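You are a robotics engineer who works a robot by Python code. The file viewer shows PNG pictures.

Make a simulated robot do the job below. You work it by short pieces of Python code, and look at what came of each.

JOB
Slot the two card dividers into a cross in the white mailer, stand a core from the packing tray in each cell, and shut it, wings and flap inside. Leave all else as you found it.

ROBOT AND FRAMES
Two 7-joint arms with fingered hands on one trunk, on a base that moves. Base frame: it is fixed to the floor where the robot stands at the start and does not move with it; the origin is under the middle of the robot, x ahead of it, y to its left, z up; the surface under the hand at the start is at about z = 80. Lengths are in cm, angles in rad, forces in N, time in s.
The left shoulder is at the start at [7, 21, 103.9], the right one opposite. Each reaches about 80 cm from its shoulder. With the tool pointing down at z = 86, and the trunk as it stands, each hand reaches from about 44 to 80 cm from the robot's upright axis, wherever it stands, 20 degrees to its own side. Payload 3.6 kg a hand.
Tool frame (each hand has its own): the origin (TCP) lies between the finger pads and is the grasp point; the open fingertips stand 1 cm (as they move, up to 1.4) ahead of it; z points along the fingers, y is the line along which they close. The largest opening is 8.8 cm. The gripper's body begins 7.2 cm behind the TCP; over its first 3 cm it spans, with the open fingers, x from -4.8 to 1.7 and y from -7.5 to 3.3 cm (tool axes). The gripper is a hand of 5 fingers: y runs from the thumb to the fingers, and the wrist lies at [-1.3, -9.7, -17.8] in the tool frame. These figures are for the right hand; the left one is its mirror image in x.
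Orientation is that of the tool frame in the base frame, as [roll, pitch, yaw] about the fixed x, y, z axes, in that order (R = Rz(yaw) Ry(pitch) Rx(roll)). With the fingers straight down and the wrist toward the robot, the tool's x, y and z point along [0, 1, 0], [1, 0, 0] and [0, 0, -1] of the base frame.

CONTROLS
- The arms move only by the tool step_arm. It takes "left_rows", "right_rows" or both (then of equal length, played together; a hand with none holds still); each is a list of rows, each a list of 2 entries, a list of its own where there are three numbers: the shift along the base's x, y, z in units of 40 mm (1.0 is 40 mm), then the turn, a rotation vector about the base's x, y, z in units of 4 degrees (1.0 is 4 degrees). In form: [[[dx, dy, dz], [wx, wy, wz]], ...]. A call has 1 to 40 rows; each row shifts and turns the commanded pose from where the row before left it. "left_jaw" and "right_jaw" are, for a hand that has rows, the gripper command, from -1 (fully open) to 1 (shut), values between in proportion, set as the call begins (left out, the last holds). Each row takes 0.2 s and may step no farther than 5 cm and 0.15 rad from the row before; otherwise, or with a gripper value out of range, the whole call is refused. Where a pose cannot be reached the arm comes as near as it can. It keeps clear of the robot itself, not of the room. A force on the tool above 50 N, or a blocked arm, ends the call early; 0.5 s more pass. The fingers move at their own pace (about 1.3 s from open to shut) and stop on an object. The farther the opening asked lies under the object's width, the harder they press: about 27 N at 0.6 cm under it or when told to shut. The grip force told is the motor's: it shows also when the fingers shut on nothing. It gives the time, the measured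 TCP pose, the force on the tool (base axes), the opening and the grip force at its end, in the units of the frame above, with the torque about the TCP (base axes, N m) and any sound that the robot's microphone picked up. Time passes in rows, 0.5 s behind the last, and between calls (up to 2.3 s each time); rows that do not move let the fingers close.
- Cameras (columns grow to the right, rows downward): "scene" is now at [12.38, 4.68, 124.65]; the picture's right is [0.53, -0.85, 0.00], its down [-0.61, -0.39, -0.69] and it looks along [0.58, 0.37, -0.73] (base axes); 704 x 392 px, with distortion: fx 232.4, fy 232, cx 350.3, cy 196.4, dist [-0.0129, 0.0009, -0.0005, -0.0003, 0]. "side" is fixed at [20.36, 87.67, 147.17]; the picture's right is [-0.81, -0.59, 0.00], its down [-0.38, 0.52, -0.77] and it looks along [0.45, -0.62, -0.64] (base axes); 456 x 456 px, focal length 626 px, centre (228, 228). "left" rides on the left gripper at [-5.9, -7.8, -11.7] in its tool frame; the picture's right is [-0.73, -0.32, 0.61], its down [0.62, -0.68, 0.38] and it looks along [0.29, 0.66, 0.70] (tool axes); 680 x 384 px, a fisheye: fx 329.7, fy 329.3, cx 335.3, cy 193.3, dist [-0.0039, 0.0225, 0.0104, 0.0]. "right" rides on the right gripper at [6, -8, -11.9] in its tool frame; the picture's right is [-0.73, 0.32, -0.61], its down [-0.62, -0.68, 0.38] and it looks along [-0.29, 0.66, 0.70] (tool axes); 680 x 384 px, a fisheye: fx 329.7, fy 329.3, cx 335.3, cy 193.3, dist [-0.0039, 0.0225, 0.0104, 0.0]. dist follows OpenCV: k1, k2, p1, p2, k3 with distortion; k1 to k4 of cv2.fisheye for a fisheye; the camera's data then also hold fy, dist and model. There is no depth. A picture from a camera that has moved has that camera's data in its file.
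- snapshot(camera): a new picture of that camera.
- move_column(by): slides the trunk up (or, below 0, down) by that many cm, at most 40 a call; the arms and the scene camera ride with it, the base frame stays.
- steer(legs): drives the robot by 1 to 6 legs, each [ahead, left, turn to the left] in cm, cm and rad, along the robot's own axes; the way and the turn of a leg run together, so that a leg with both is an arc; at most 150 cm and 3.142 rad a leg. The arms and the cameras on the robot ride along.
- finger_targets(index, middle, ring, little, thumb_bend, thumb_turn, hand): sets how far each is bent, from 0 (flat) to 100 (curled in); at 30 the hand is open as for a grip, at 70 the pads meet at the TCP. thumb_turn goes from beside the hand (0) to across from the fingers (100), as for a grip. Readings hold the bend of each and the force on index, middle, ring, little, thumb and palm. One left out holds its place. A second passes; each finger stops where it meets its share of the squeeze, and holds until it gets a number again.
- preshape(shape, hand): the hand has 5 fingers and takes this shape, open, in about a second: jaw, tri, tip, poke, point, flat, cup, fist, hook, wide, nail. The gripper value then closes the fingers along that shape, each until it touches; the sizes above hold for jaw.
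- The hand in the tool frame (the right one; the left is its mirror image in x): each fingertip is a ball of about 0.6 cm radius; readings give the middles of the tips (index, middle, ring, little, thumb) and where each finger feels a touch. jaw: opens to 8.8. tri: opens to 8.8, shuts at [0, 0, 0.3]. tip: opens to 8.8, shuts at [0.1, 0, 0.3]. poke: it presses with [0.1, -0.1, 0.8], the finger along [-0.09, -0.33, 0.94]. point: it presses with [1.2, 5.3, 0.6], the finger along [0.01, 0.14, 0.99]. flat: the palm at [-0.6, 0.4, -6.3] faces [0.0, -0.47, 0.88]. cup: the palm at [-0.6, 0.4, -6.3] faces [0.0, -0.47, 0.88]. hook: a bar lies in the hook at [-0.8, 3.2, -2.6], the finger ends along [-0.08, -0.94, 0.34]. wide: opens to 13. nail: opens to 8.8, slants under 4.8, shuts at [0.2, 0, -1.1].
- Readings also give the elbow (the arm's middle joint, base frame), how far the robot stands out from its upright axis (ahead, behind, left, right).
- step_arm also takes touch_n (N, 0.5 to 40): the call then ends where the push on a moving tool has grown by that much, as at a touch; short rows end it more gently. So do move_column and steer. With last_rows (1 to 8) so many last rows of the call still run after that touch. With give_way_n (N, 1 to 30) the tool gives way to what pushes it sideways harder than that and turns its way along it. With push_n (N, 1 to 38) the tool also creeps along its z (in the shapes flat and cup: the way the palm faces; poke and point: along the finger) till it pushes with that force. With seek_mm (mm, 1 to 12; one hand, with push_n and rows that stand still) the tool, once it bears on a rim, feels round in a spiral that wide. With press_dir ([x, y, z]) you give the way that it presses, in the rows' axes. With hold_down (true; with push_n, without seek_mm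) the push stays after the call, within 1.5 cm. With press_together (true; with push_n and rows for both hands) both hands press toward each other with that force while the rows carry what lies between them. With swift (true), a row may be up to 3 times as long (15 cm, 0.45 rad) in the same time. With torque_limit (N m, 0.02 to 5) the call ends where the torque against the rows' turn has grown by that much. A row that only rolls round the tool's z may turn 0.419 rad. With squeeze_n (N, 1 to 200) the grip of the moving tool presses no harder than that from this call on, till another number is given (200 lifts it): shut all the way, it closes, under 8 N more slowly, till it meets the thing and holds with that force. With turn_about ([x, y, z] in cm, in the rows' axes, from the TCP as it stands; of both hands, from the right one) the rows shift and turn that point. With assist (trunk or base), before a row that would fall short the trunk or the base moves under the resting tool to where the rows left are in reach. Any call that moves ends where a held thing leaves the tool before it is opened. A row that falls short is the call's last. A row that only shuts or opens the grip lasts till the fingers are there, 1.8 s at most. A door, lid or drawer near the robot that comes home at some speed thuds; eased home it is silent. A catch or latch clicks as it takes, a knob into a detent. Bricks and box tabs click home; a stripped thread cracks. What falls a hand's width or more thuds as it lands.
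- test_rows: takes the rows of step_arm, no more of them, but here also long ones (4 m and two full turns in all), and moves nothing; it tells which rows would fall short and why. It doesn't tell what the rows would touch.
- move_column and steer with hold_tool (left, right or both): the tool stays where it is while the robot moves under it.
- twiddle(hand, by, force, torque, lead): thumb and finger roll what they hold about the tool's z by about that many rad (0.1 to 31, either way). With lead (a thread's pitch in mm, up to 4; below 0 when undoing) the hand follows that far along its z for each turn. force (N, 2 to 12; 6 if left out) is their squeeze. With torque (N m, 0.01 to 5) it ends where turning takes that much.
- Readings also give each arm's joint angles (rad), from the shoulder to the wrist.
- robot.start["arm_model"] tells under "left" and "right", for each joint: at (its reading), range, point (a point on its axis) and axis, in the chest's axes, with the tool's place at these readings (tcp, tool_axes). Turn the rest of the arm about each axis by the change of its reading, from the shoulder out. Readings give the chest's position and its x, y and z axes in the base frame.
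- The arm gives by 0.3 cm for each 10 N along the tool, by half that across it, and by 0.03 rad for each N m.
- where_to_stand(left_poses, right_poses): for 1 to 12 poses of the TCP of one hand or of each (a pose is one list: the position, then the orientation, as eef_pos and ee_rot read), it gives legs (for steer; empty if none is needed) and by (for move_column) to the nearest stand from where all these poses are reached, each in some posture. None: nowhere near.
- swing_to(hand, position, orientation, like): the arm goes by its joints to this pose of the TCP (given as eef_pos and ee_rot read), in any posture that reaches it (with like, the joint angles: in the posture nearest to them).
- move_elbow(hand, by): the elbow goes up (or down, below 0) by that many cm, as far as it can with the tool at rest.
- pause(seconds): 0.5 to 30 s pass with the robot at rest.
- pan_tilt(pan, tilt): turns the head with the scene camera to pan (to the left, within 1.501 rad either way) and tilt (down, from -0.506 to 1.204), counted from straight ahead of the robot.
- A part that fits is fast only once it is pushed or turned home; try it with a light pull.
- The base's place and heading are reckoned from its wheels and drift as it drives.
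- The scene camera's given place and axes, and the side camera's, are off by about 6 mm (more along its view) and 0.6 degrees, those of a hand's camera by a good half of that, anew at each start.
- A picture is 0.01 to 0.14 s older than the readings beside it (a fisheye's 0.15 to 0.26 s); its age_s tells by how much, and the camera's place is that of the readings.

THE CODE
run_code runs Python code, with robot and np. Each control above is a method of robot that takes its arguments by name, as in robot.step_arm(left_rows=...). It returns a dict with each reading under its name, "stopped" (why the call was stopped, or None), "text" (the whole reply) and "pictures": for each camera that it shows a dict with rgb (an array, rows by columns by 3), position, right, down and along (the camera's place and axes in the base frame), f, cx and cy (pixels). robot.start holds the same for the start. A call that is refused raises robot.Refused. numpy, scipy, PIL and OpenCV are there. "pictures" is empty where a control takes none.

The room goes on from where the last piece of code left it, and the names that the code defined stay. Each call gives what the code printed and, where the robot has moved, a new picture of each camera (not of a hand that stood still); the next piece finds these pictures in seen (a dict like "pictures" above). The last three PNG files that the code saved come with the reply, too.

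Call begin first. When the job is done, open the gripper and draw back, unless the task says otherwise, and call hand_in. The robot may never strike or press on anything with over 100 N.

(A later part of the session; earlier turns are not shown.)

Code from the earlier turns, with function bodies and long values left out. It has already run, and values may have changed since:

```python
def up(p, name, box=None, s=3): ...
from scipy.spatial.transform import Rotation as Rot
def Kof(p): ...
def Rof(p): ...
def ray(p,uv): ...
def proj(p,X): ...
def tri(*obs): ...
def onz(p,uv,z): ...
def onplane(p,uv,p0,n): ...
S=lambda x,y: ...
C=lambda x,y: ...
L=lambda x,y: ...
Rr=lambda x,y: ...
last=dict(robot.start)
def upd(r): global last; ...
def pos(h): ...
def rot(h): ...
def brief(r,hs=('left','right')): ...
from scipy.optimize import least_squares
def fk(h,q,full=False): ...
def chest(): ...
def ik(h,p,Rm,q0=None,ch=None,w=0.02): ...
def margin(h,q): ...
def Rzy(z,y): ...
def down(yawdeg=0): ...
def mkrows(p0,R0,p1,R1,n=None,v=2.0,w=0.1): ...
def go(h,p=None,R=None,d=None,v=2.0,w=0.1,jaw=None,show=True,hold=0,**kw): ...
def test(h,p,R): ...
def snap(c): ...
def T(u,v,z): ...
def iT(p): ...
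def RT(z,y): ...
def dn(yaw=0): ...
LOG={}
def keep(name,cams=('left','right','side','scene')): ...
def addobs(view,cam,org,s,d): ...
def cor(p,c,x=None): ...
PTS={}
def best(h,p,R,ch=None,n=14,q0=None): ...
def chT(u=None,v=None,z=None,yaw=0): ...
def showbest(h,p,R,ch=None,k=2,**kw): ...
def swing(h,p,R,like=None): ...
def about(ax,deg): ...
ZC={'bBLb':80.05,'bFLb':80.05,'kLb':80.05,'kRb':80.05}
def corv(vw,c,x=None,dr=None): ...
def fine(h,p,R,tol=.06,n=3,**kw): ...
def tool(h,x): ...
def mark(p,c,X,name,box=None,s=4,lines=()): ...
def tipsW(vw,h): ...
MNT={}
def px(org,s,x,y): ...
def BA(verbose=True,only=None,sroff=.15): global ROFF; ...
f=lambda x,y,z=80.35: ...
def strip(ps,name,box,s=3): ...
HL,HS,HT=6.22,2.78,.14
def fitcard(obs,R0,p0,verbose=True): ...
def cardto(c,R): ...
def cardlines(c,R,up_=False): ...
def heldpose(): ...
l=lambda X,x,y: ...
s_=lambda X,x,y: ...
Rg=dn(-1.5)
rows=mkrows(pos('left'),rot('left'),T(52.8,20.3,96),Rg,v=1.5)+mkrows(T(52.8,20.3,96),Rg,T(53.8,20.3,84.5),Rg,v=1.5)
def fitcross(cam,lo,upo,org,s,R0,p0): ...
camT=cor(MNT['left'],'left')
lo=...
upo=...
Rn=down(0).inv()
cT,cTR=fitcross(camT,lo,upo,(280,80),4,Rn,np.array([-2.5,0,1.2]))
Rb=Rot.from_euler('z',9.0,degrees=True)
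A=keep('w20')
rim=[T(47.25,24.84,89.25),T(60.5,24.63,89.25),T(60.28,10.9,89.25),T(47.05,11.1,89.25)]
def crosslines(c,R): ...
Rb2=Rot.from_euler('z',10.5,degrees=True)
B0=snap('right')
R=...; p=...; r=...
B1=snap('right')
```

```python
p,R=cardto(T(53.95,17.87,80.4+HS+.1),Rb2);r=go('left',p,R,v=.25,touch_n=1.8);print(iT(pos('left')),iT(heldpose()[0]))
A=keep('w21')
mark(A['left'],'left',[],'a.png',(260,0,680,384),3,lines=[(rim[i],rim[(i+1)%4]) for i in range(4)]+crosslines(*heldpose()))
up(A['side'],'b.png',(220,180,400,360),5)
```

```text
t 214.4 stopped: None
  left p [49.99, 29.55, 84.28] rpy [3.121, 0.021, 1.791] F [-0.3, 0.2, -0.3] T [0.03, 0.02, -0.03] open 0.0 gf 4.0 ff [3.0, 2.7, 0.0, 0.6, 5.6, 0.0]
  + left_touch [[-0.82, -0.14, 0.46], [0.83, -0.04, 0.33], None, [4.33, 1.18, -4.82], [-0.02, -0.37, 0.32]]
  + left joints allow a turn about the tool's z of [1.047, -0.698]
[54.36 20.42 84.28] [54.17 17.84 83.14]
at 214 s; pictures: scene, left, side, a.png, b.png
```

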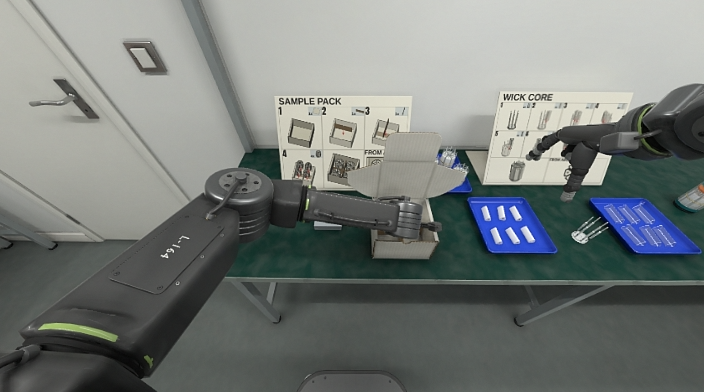

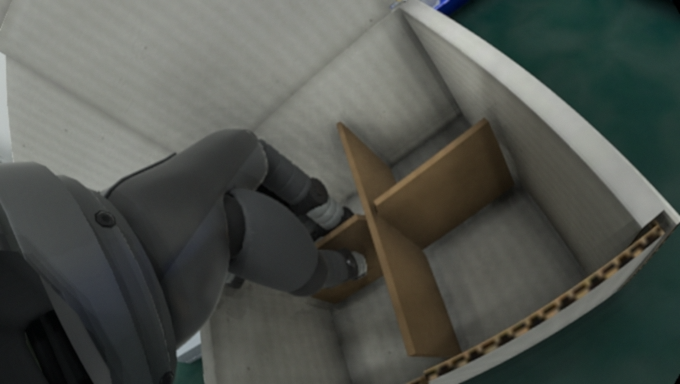

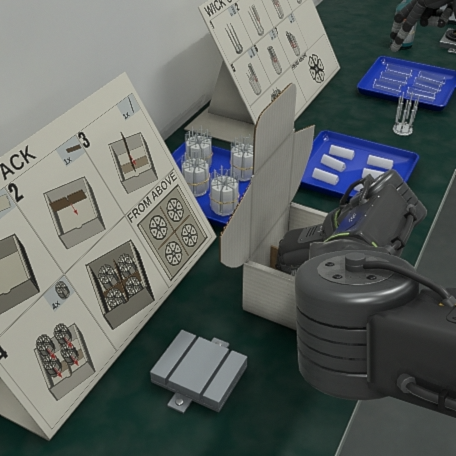

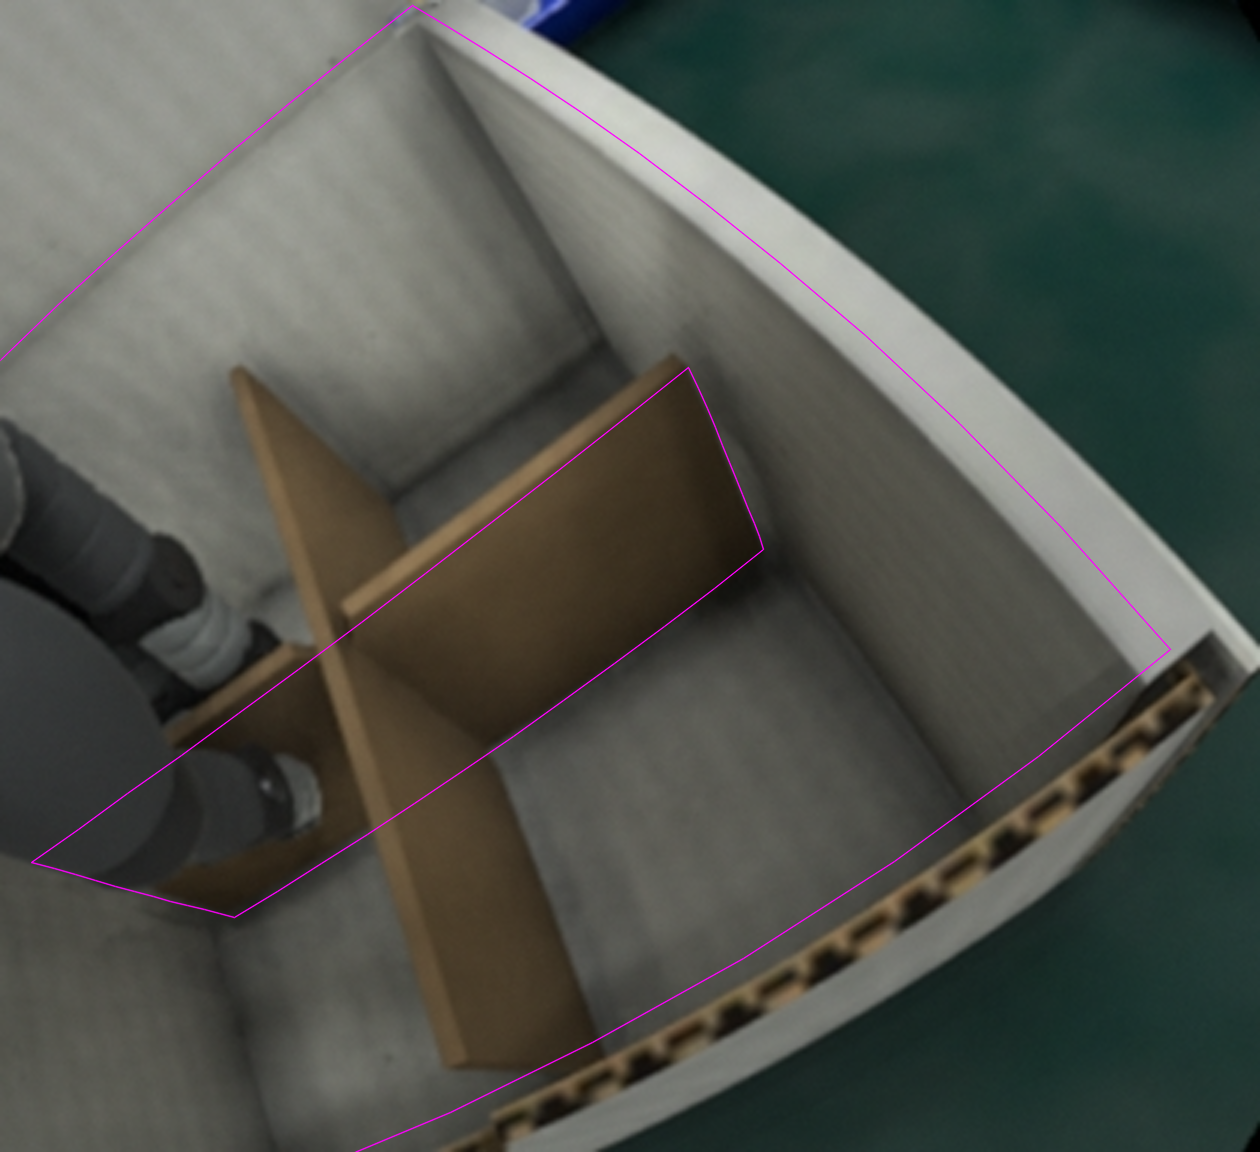

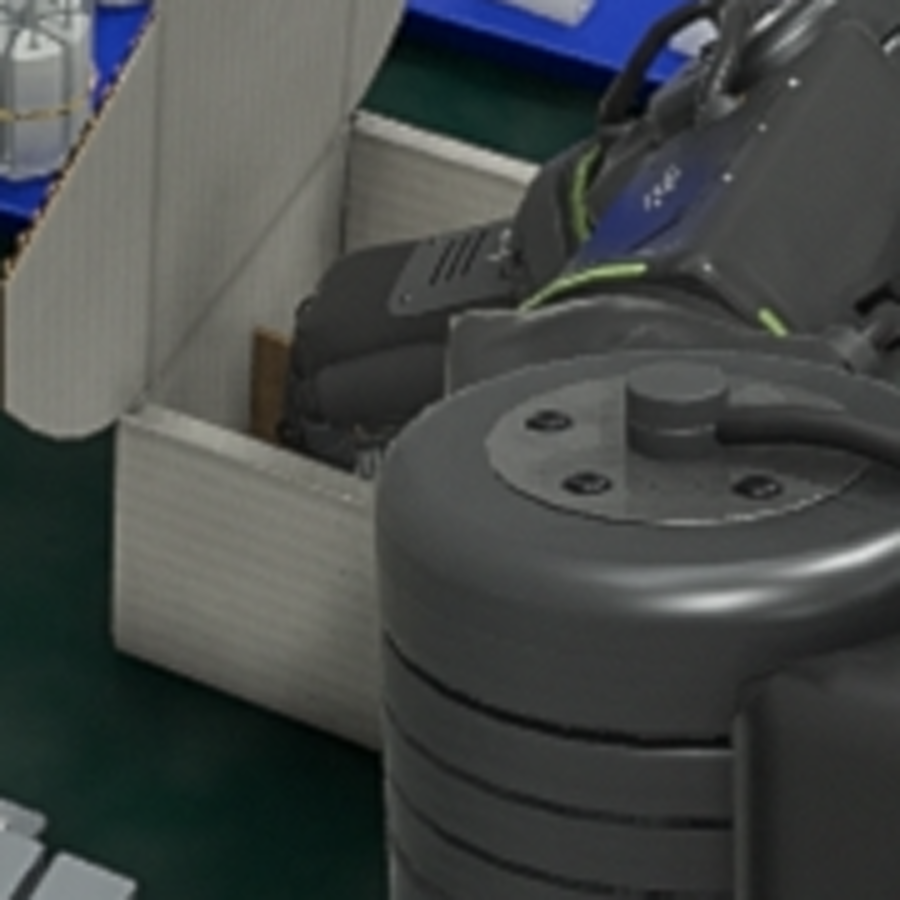

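```python
r=go('left',d=T(-.1,0,.7),v=.2)
A=keep('w22',('left',))
go('left',d=[0,0,0],jaw=.6,hold=5)
go('left',d=T(0,0,4),v=.6)
go('left',d=T(-2,0,8),v=1.5)
go('left',T(51,30,103),dn(-10))
B=keep('w23')
mark(A['left'],'left',[],'a.png',(260,0,680,384),2,lines=[(rim[i],rim[(i+1)%4]) for i in range(4)])
mark(B['left'],'left',[],'b.png',(380,20,680,320),4,lines=[(rim[i],rim[(i+1)%4]) for i in range(4)])
mark(B['right'],'right',[],'c.png',(0,20,260,280),4,lines=[(rim[i],rim[(i+1)%4]) for i in range(4)])
```

```text
t 215.6 stopped: None
  left p [50.05, 29.55, 85.12] rpy [3.12, 0.021, 1.791] F [0.3, 0.3, 0.2] T [0.0, -0.03, 0.01] open 0.0 gf 3.8 ff [3.1, 2.7, 0.0, 0.1, 5.6, 0.0]
  + left_touch [[-0.71, -0.15, 0.41], [0.75, -0.01, 0.34], None, None, [0.0, -0.36, 0.3]]
  + left joints allow a turn about the tool's z of [1.047, -0.698]
t 217.9 stopped: None
  left p [50.06, 29.55, 85.13] rpy [3.12, 0.021, 1.791] F [0.0, 0.0, 0.0] T [0.02, -0.06, 0.02] open 1.81 gf 0.0 ff [0.1, 0.0, 0.0, 0.1, 0.1, 0.0]
  + left_mean force [-0.19, -0.11, -0.04]
  + right_mean force [-0.03, -0.2, -0.11]
  + left joints allow a turn about the tool's z of [1.047, -0.698]
t 219.8 stopped: None
  left p [49.91, 29.6, 89.08] rpy [3.119, 0.021, 1.791] F [-0.2, 0.7, 1.0] T [0.02, 0.01, -0.01] open 1.81 gf 0.1 ff [0.1, 0.1, 0.1, 0.0, 0.0, 0.0]
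  + left joints allow a turn about the tool's z of [1.047, -0.698]
t 221.5 stopped: None
  left p [48.08, 29.21, 97.02] rpy [3.12, 0.021, 1.791] F [-0.6, 0.5, 0.0] T [-0.01, -0.01, -0.01] open 1.81 gf 0.0 ff [0.1, 0.0, 0.1, 0.1, 0.0, 0.0]
  + left joints allow a turn about the tool's z of [1.222, -0.698]
t 223.1 stopped: None
  left p [44.89, 38.38, 103.21] rpy [3.14, 0.0, 1.571] F [0.1, -0.1, 0.8] T [-0.03, 0.01, -0.05] open 1.81 gf 0.1 ff [0.1, 0.0, 0.0, 0.1, 0.0, 0.0]
  + left joints allow a turn about the tool's z of [2.443, -1.396]
at 223 s; pictures: scene, left, side, a.png, b.png, c.png
```

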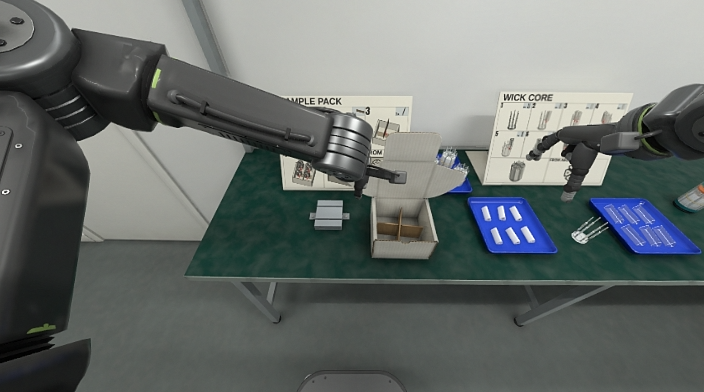

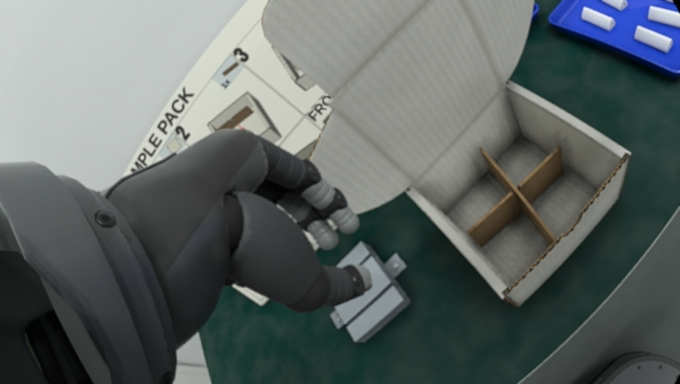

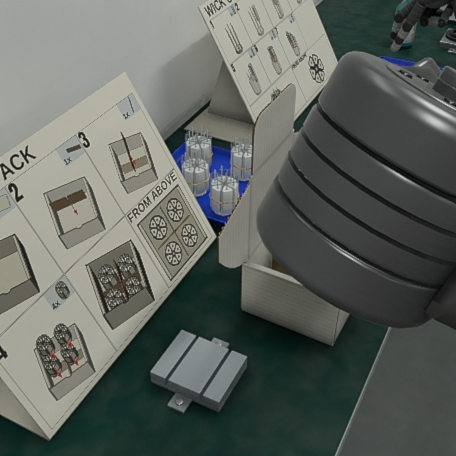

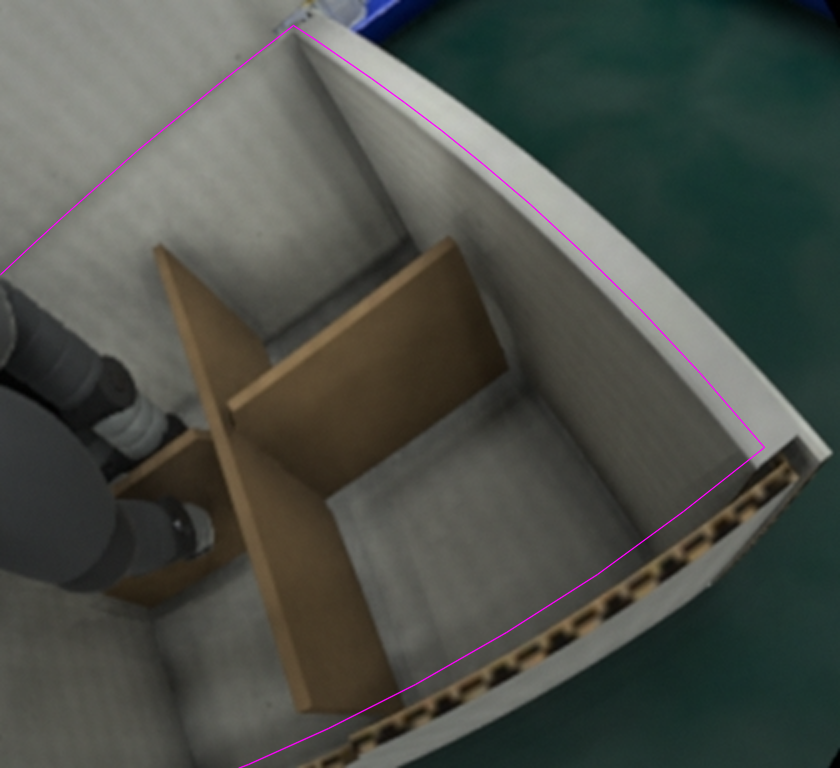

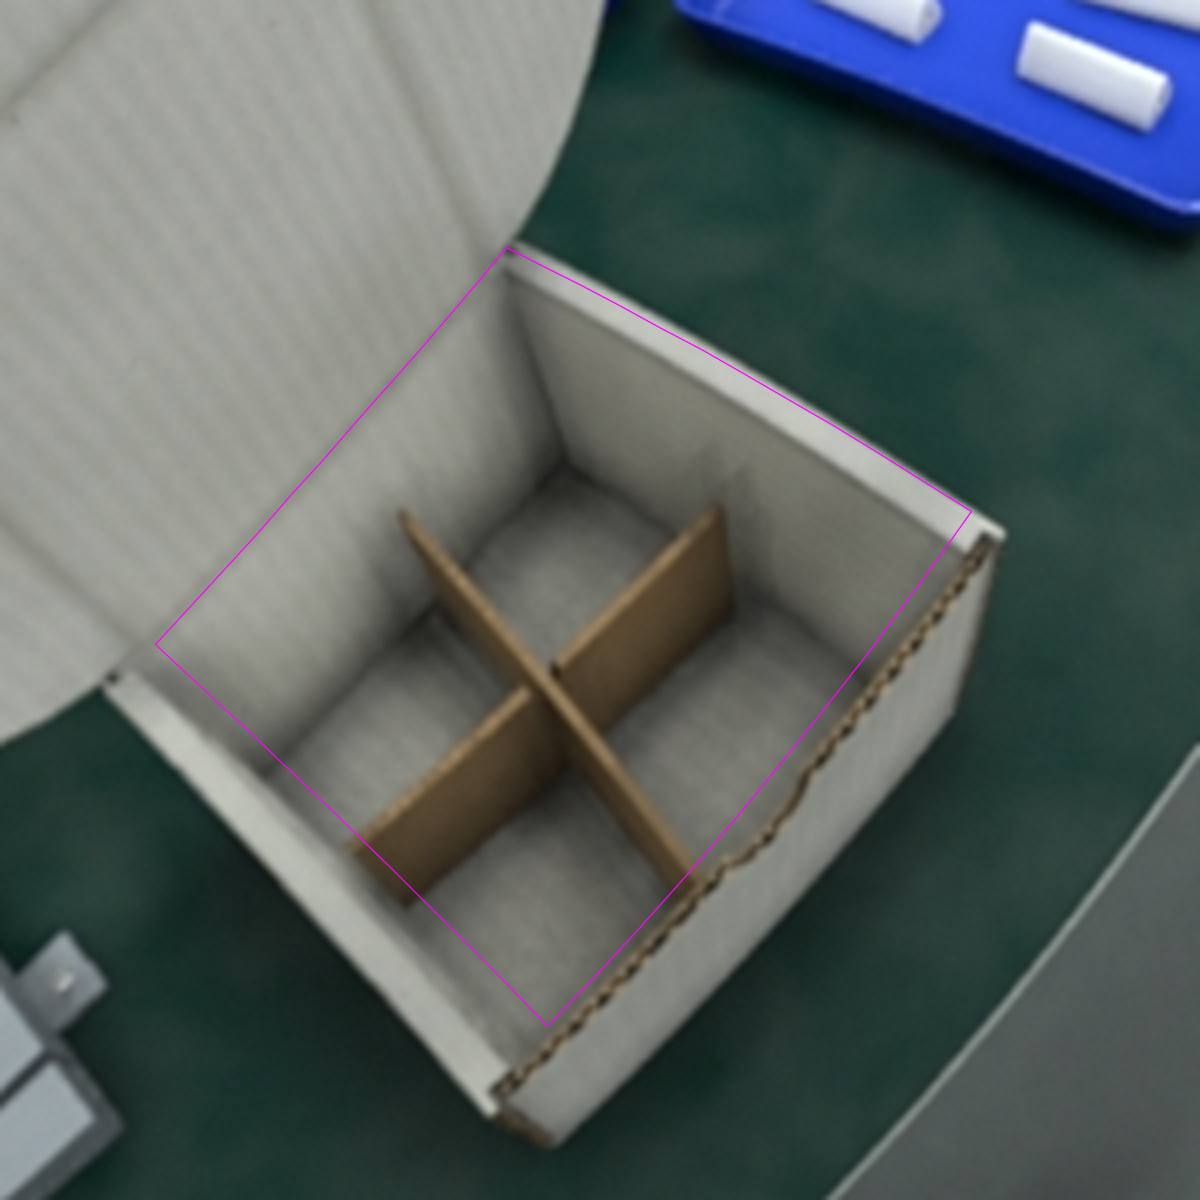

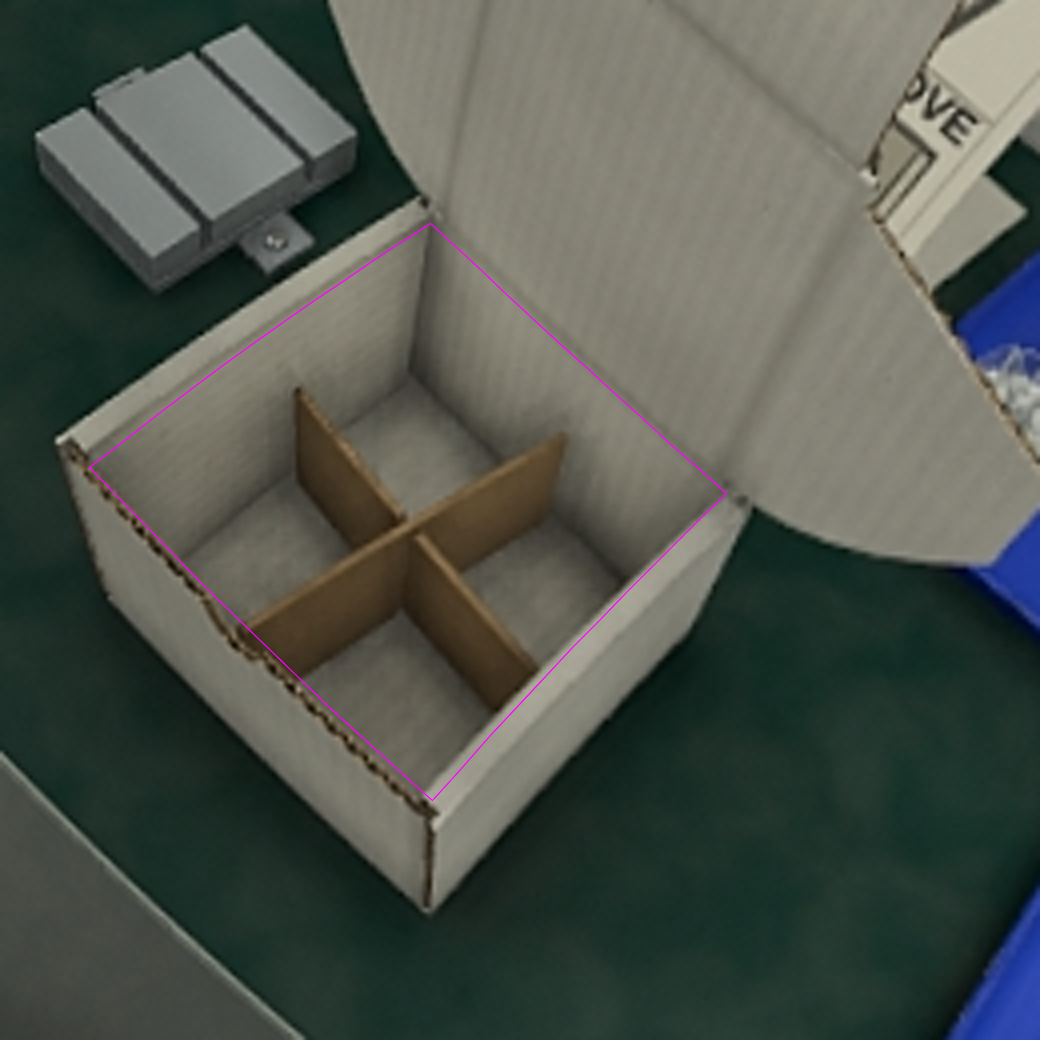

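```python
def keep(name,cams=('left','right','side','scene'),wait=True):
    if wait: upd(robot.pause(seconds=.5))
    LOG[name]={'pics':{c:snap(c) for c in cams},'st':{k:v for k,v in last.items() if k!='pictures'}}
    return LOG[name]['pics']
B=keep('w24')
go('left',T(44,55,106),dn(-10))
r=upd(robot.steer(legs=[[4,-22,0]]));brief(r);print(iT(r['chest position']),iT(pos('left')),iT(pos('right')))
go('right',T(62,-10,106),dn(20))
go('right',T(69,-8,99),dn(30))
A=keep('x0')
up(A['right'],'a.png',(60,30,360,330),4)
mark(B['left'],'left',[],'b.png',(380,20,680,320),3,lines=[(rim[i],rim[(i+1)%4]) for i in range(4)])
up(A['side'],'c.png',(160,110,280,240),8)
```

```text
t 227.0 stopped: None
  left p [33.69, 61.97, 105.81] rpy [-3.136, 0.002, 1.568] F [-0.3, 0.6, -0.2] T [0.02, 0.01, 0.04] open 1.81 gf 0.1 ff [0.0, 0.1, 0.0, 0.1, 0.0, 0.0]
  + left joints allow a turn about the tool's z of [2.269, 0.0]
t 229.2 stopped: None
  left p [41.72, 40.22, 105.79] rpy [-3.136, 0.001, 1.568] F [-0.3, 0.0, 0.4] T [0.02, 0.01, 0.02] open 1.81 gf 0.1 ff [0.1, 0.0, 0.0, 0.0, 0.0, 0.0]
  right p [53.74, -15.54, 111.92] rpy [3.132, -0.004, 1.747] F [-0.1, 0.2, -0.4] T [0.02, 0.03, 0.02] open 8.21 gf 0.1 ff [0.1, 0.0, 0.0, 0.0, 0.0, 0.1]
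[  8.24   9.34 119.62] [ 48.07  32.36 105.79] [ 50.23 -24.64 111.92]
t 232.4 stopped: None
  right p [62.77, 0.88, 105.9] rpy [3.138, -0.003, 2.09] F [0.4, -0.7, -0.2] T [0.02, -0.02, -0.05] open 8.21 gf 0.1 ff [0.0, 0.0, 0.0, 0.0, 0.0, 0.0]
  + right joints allow a turn about the tool's z of [1.745, -1.571]
t 234.1 stopped: None
  right p [69.29, 4.44, 99.13] rpy [-3.135, 0.006, 2.274] F [0.2, 0.4, -0.3] T [0.0, 0.0, -0.06] open 8.21 gf 0.0 ff [0.0, 0.0, 0.0, 0.1, 0.1, 0.0]
  + right joints allow a turn about the tool's z of [1.92, -1.222]
at 235 s; pictures: scene, right, left, side, a.png, b.png, c.png
```

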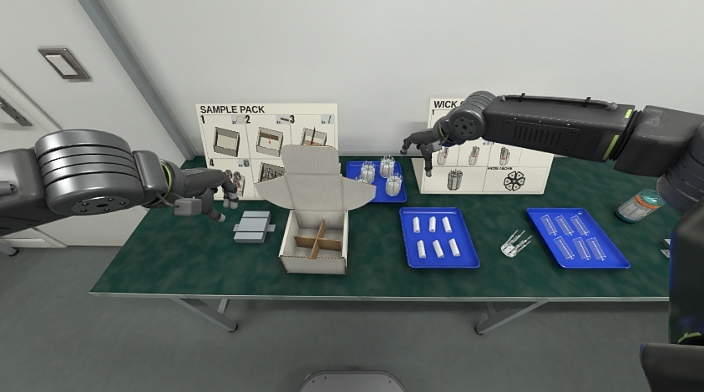

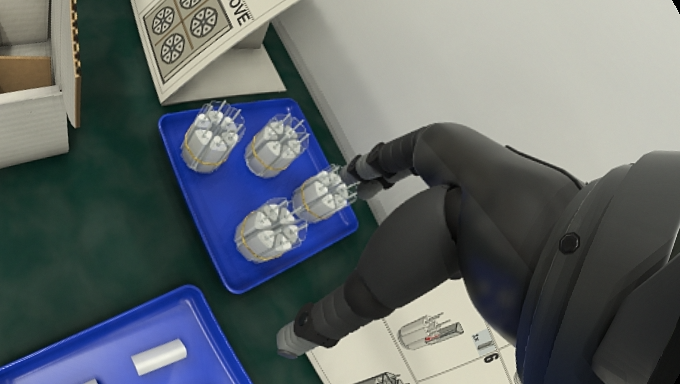

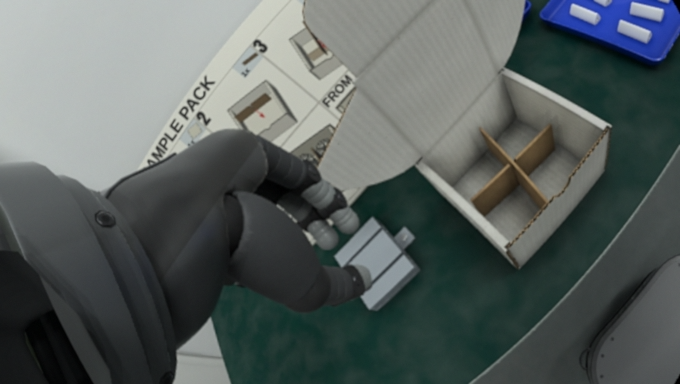

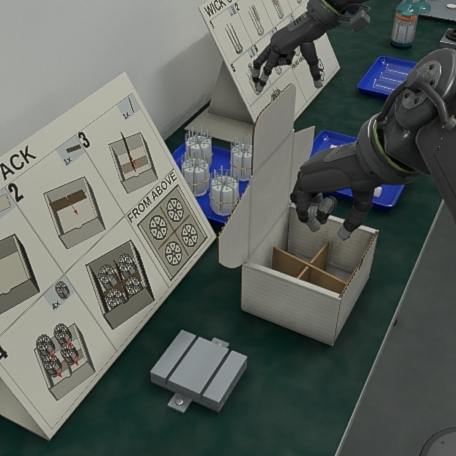

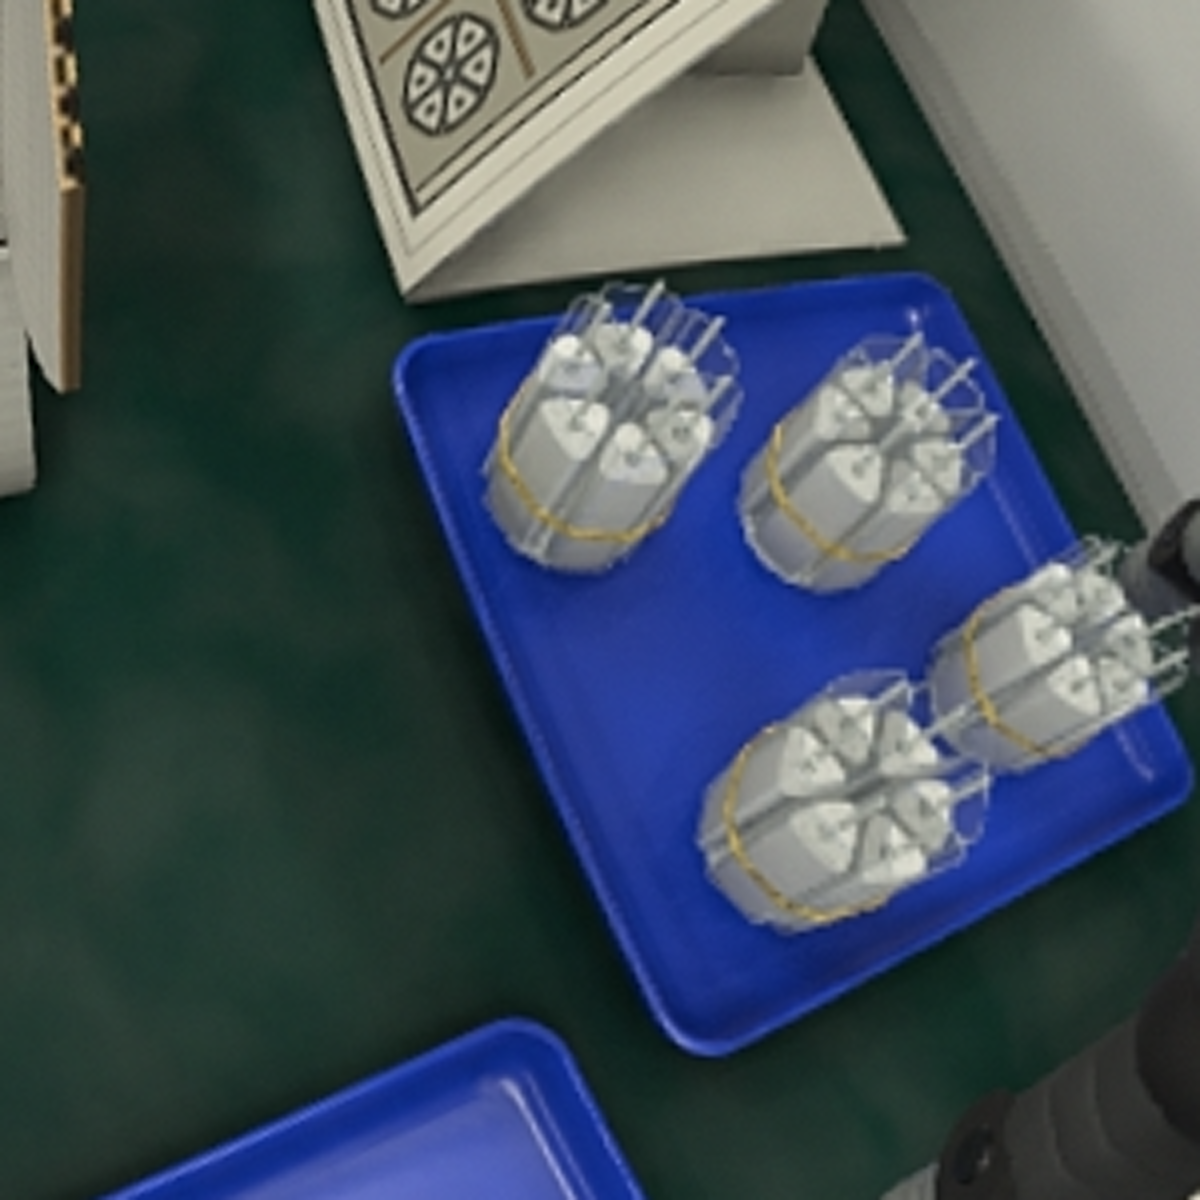

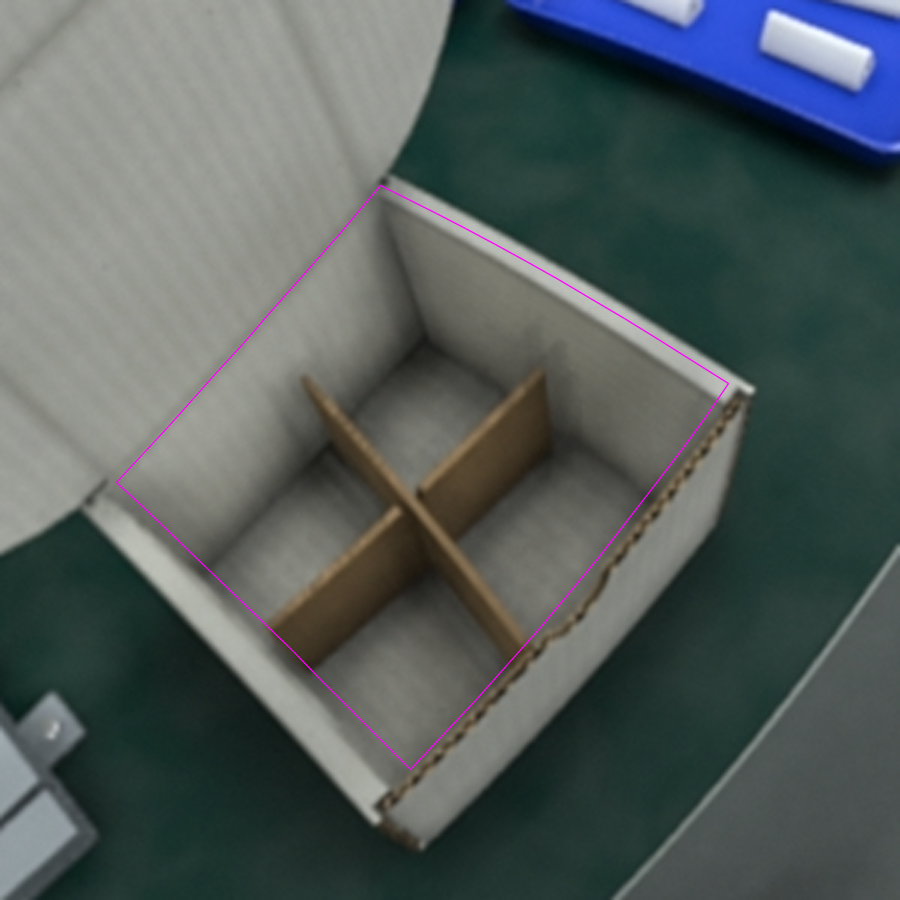

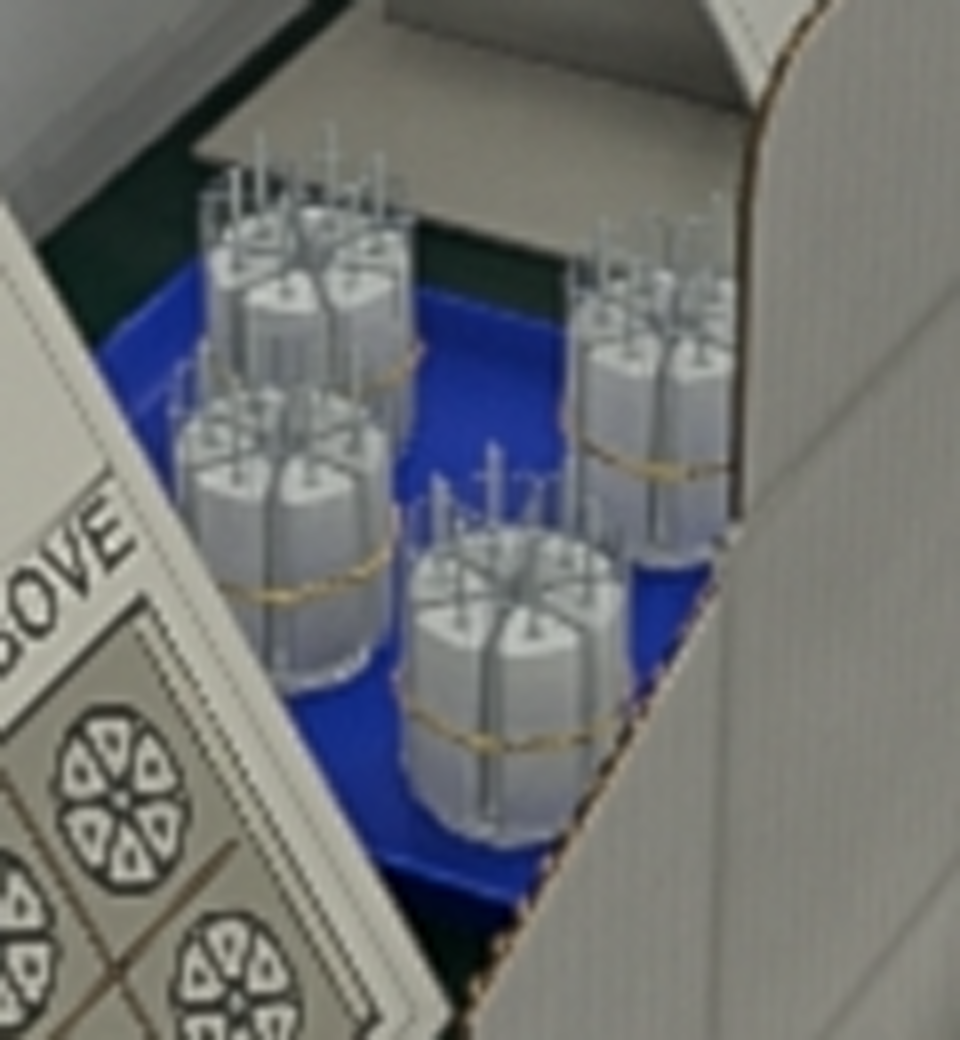

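```python
addobs('x0','right',(60,30),4,dict(c1=(627,400),c2=(893,438),c3=(1088,636),c4=(866,790),sgR=(408,301),sgF=(906,240)))
addobs('v1','right',(100,30),4,dict(c1=(333,452),c2=(574,362),c3=(826,470),c4=(722,717),sgR=(25,435),sgF=(455,114)))
addobs('x0','side',(160,110),8,dict(c1=(516,588),c2=(286,441),c3=(308,259),c4=(664,324),sgR=(458,1015)))
ZC['sgF']=80.2
go('right',T(76,-12,95),dn(65))
A=keep('x1')
up(A['right'],'a.png',(80,30,380,330),4)
up(LOG['x0']['pics']['left'],'b.png',(340,30,640,330),4)
print(last['right_joint angles'])
```

```text
t 237.2 stopped: None
  right p [76.88, 1.29, 94.96] rpy [3.139, 0.0, 2.877] F [0.2, 0.0, -0.8] T [0.01, 0.02, 0.0] open 8.21 gf 0.1 ff [0.0, 0.0, 0.0, 0.0, 0.0, 0.0]
  + right joints allow a turn about the tool's z of [2.443, 0.0]
[1.454, 0.454, -1.566, 0.588, 2.145, -1.141, -1.164]
at 238 s; pictures: scene, right, side, a.png, b.png
```

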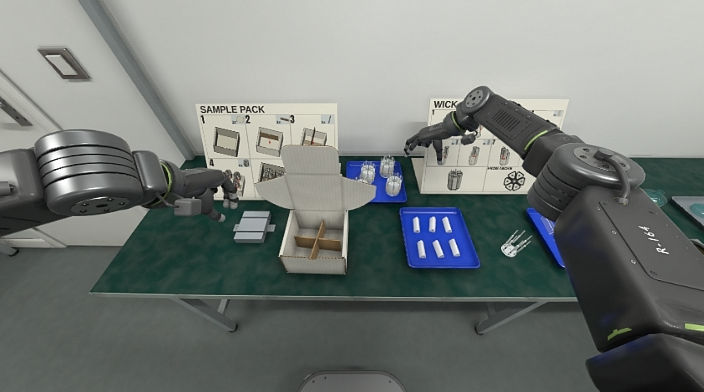

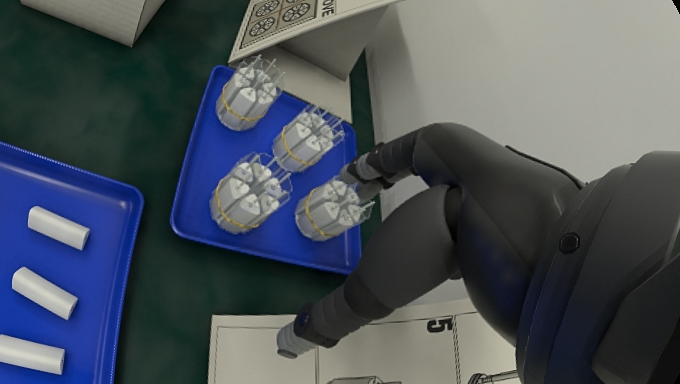

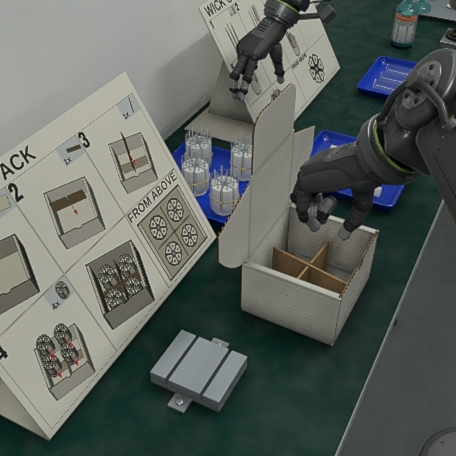

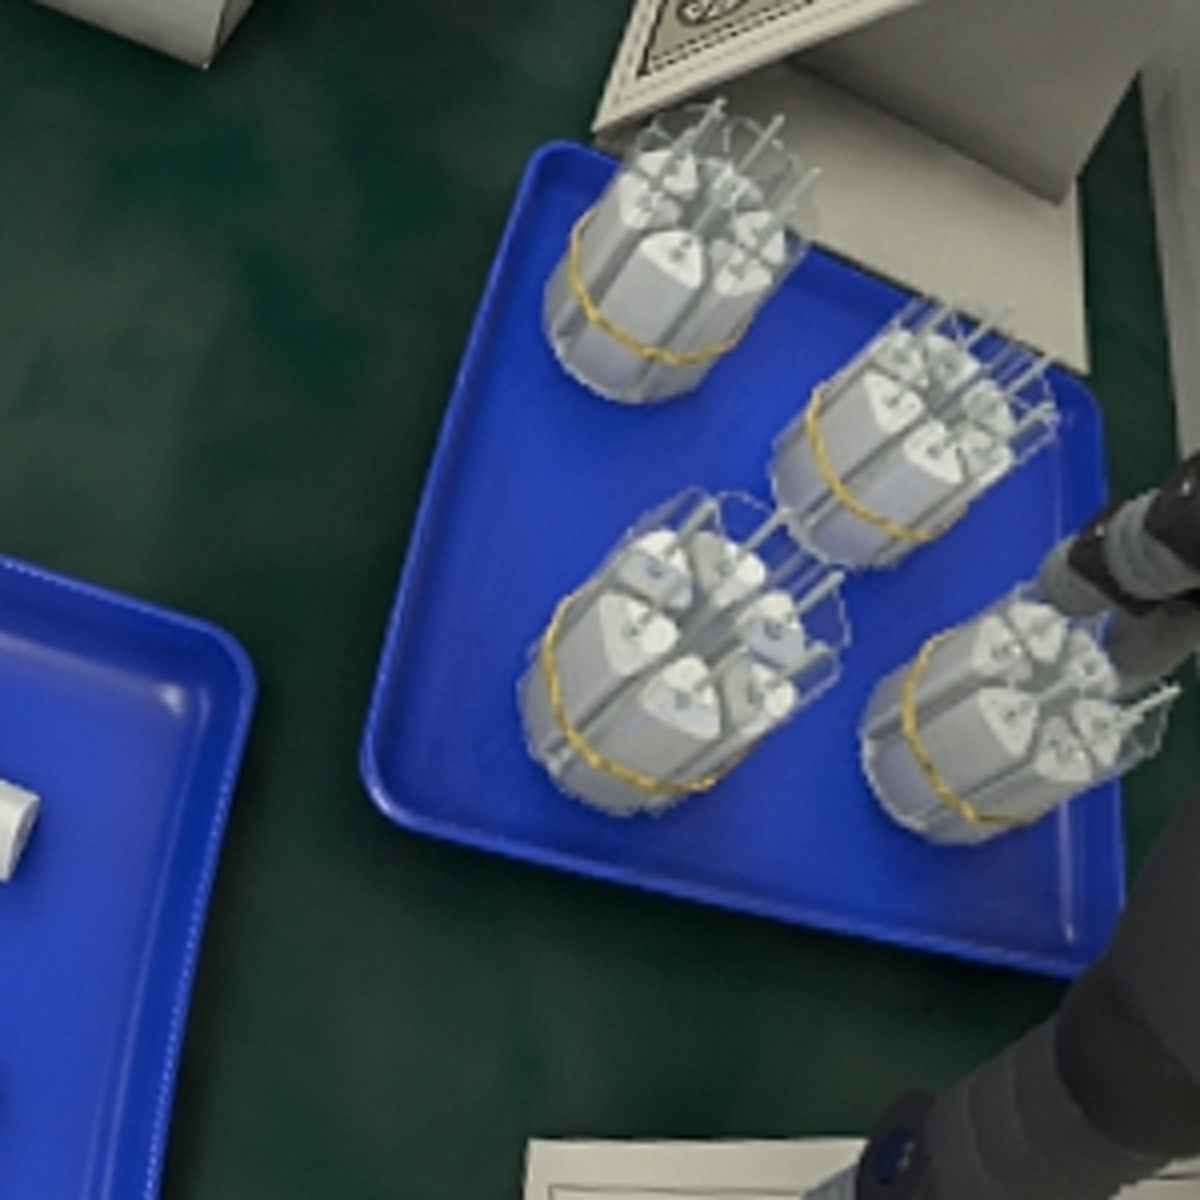

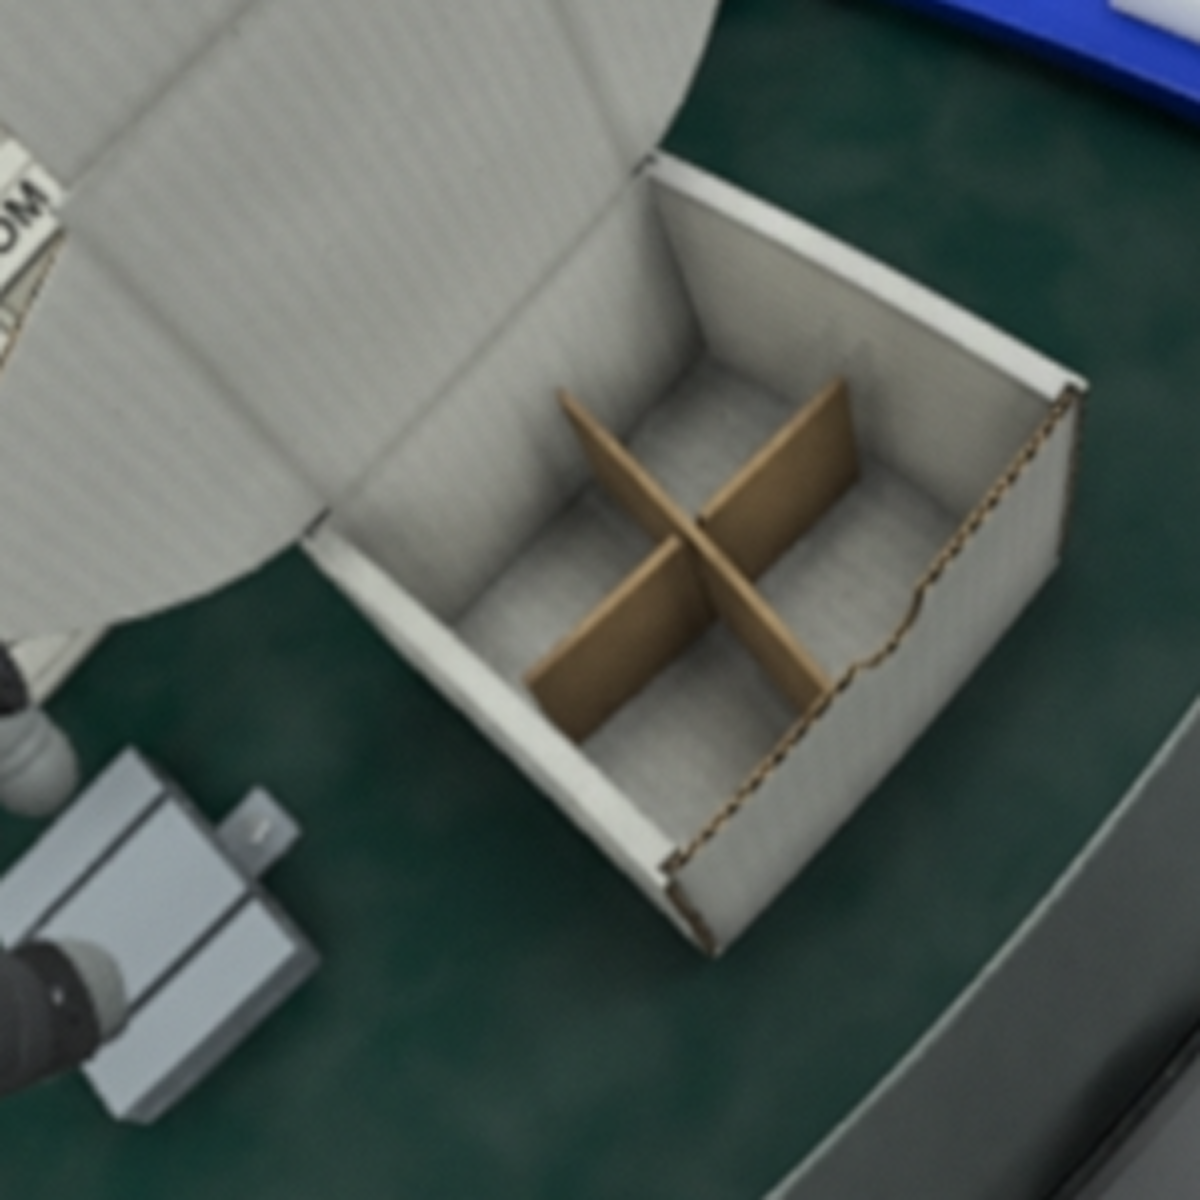

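```python
addobs('x1','right',(80,30),4,dict(c1=(706,221),c2=(945,403),c3=(1056,692),c4=(708,628),sgR=(593,133),sgF=(1089,374),nBRb=(205,68)))
addobs('x0','left',(340,30),4,dict(nFLt=(659,877),nFRt=(1089,384),nBLt=(298,542),nBRt=(662,152),nFLb=(716,959),nFRb=(1060,561),kR=(298,945),kRb=(320,963),kL=(118,1118),xF=(563,392),xR=(841,381),xL=(529,684),xC=(686,531)))
addobs('w24','left',(380,20),3,dict(nFLt=(373,822),nFRt=(755,390),nBLt=(81,511),nBRt=(390,177),nFLb=(421,850),nFRb=(718,522),xF=(305,378),xR=(542,370),xC=(410,500)))
addobs('w23','right',(0,20),4,dict(nFLt=(55,441),nFRt=(436,826),nBLt=(420,198),nBRt=(753,510),nFLb=(108,600),nFRb=(429,913),xF=(566,435),xL=(297,391),xC=(409,527),kR=(154,259),kRb=(157,293),kL=(35,137)))
addobs('x0','right',(60,30),4,dict(nBRb=(37,490)))
ZC.update(nFLb=80.05,nFRb=80.05,nBRb=80.05)
EP='x'
BA(only=('c','n','x','sg','k'))
pr=cor(A['right'],'right')
def circ(c,r,z): return [np.array([c[0]+r*np.cos(t),c[1]+r*np.sin(t),z]) for t in np.linspace(0,2*np.pi,13)]
def circl(c,r,z):
    X=circ(c,r,z);return list(zip(X[:-1],X[1:]))
Ls=[]
for k in ('c1','c2','c3','c4'): Ls+=circl(PTS[k],2.4,80.3)+circl(PTS[k],2.4,87.3)
mark(A['right'],'right',[PTS[k] for k in ('c1','c2','c3','c4')],'a.png',(190,40,390,250),6,lines=Ls)
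```

```text
rms 0.675004464869086 {'v': (array([ 0.14, -0.18]), np.float64(0.28714016590957825)), 'w': (array([0.12, 0.  ]), np.float64(0.09574455419857804))} ROFF [-0.07  0.08 -0.1 ] tipres [-0.64 -0.08  0.01  0.39  0.58 -0.48]
left [-0.12 -0.02 -1.  ] [ 0.2   0.03 -0.35] sd [0.06 0.07 0.08]
right [-0.12  0.22 -0.37] [ 0.12 -0.09  0.01] sd [0.07 0.07 0.16]
side [-0.59  0.36 -0.15] [-0.28 -0.32  0.29] sd [0.38 0.35 0.25]
scene [-0.07  0.17  0.72] [ 0.16 -0.02 -0.14] sd [0.44 0.44 0.57]
c1 [74.    6.07 85.63] [0.11 0.13 0.12]
c2 [80.89  3.48 85.72] [0.13 0.13 0.13]
c3 [84.11 -3.49 85.65] [0.15 0.13 0.14]
c4 [75.38 -4.7  85.7 ] [0.12 0.12 0.14]
kL [56.25 42.78 82.05] [0.11 0.1  0.07]
kLb [56.28 42.85 80.05] [0.11 0.1  0.06]
kR [56.2  34.86 82.02] [0.1  0.1  0.06]
kRb [56.17 34.92 80.05] [0.1  0.1  0.05]
nBLt [61.15 26.09 89.06] [0.16 0.11 0.19]
nBRb [60.63 10.18 80.06] [0.11 0.14 0.07]
nBRt [60.63 10.23 88.92] [0.15 0.12 0.16]
nFLb [47.09 26.36 80.04] [0.11 0.11 0.07]
nFLt [47.15 26.42 89.39] [0.11 0.1  0.19]
nFRb [46.59 10.94 80.06] [0.12 0.12 0.07]
nFRt [46.55 10.83 89.26] [0.11 0.11 0.14]
sgF [90.76 13.15 80.2 ] [0.16 0.17 0.07]
sgR [71.75 13.25 80.36] [0.11 0.14 0.14]
xC [54.11 18.58 85.6 ] [0.13 0.11 0.18]
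xF [60.12 17.25 85.72] [0.16 0.11 0.19]
xL [54.69 24.68 85.79] [0.14 0.11 0.19]
xR [54.06 11.53 83.85] [0.82 0.63 1.66]
at 238 s; pictures: a.png
```

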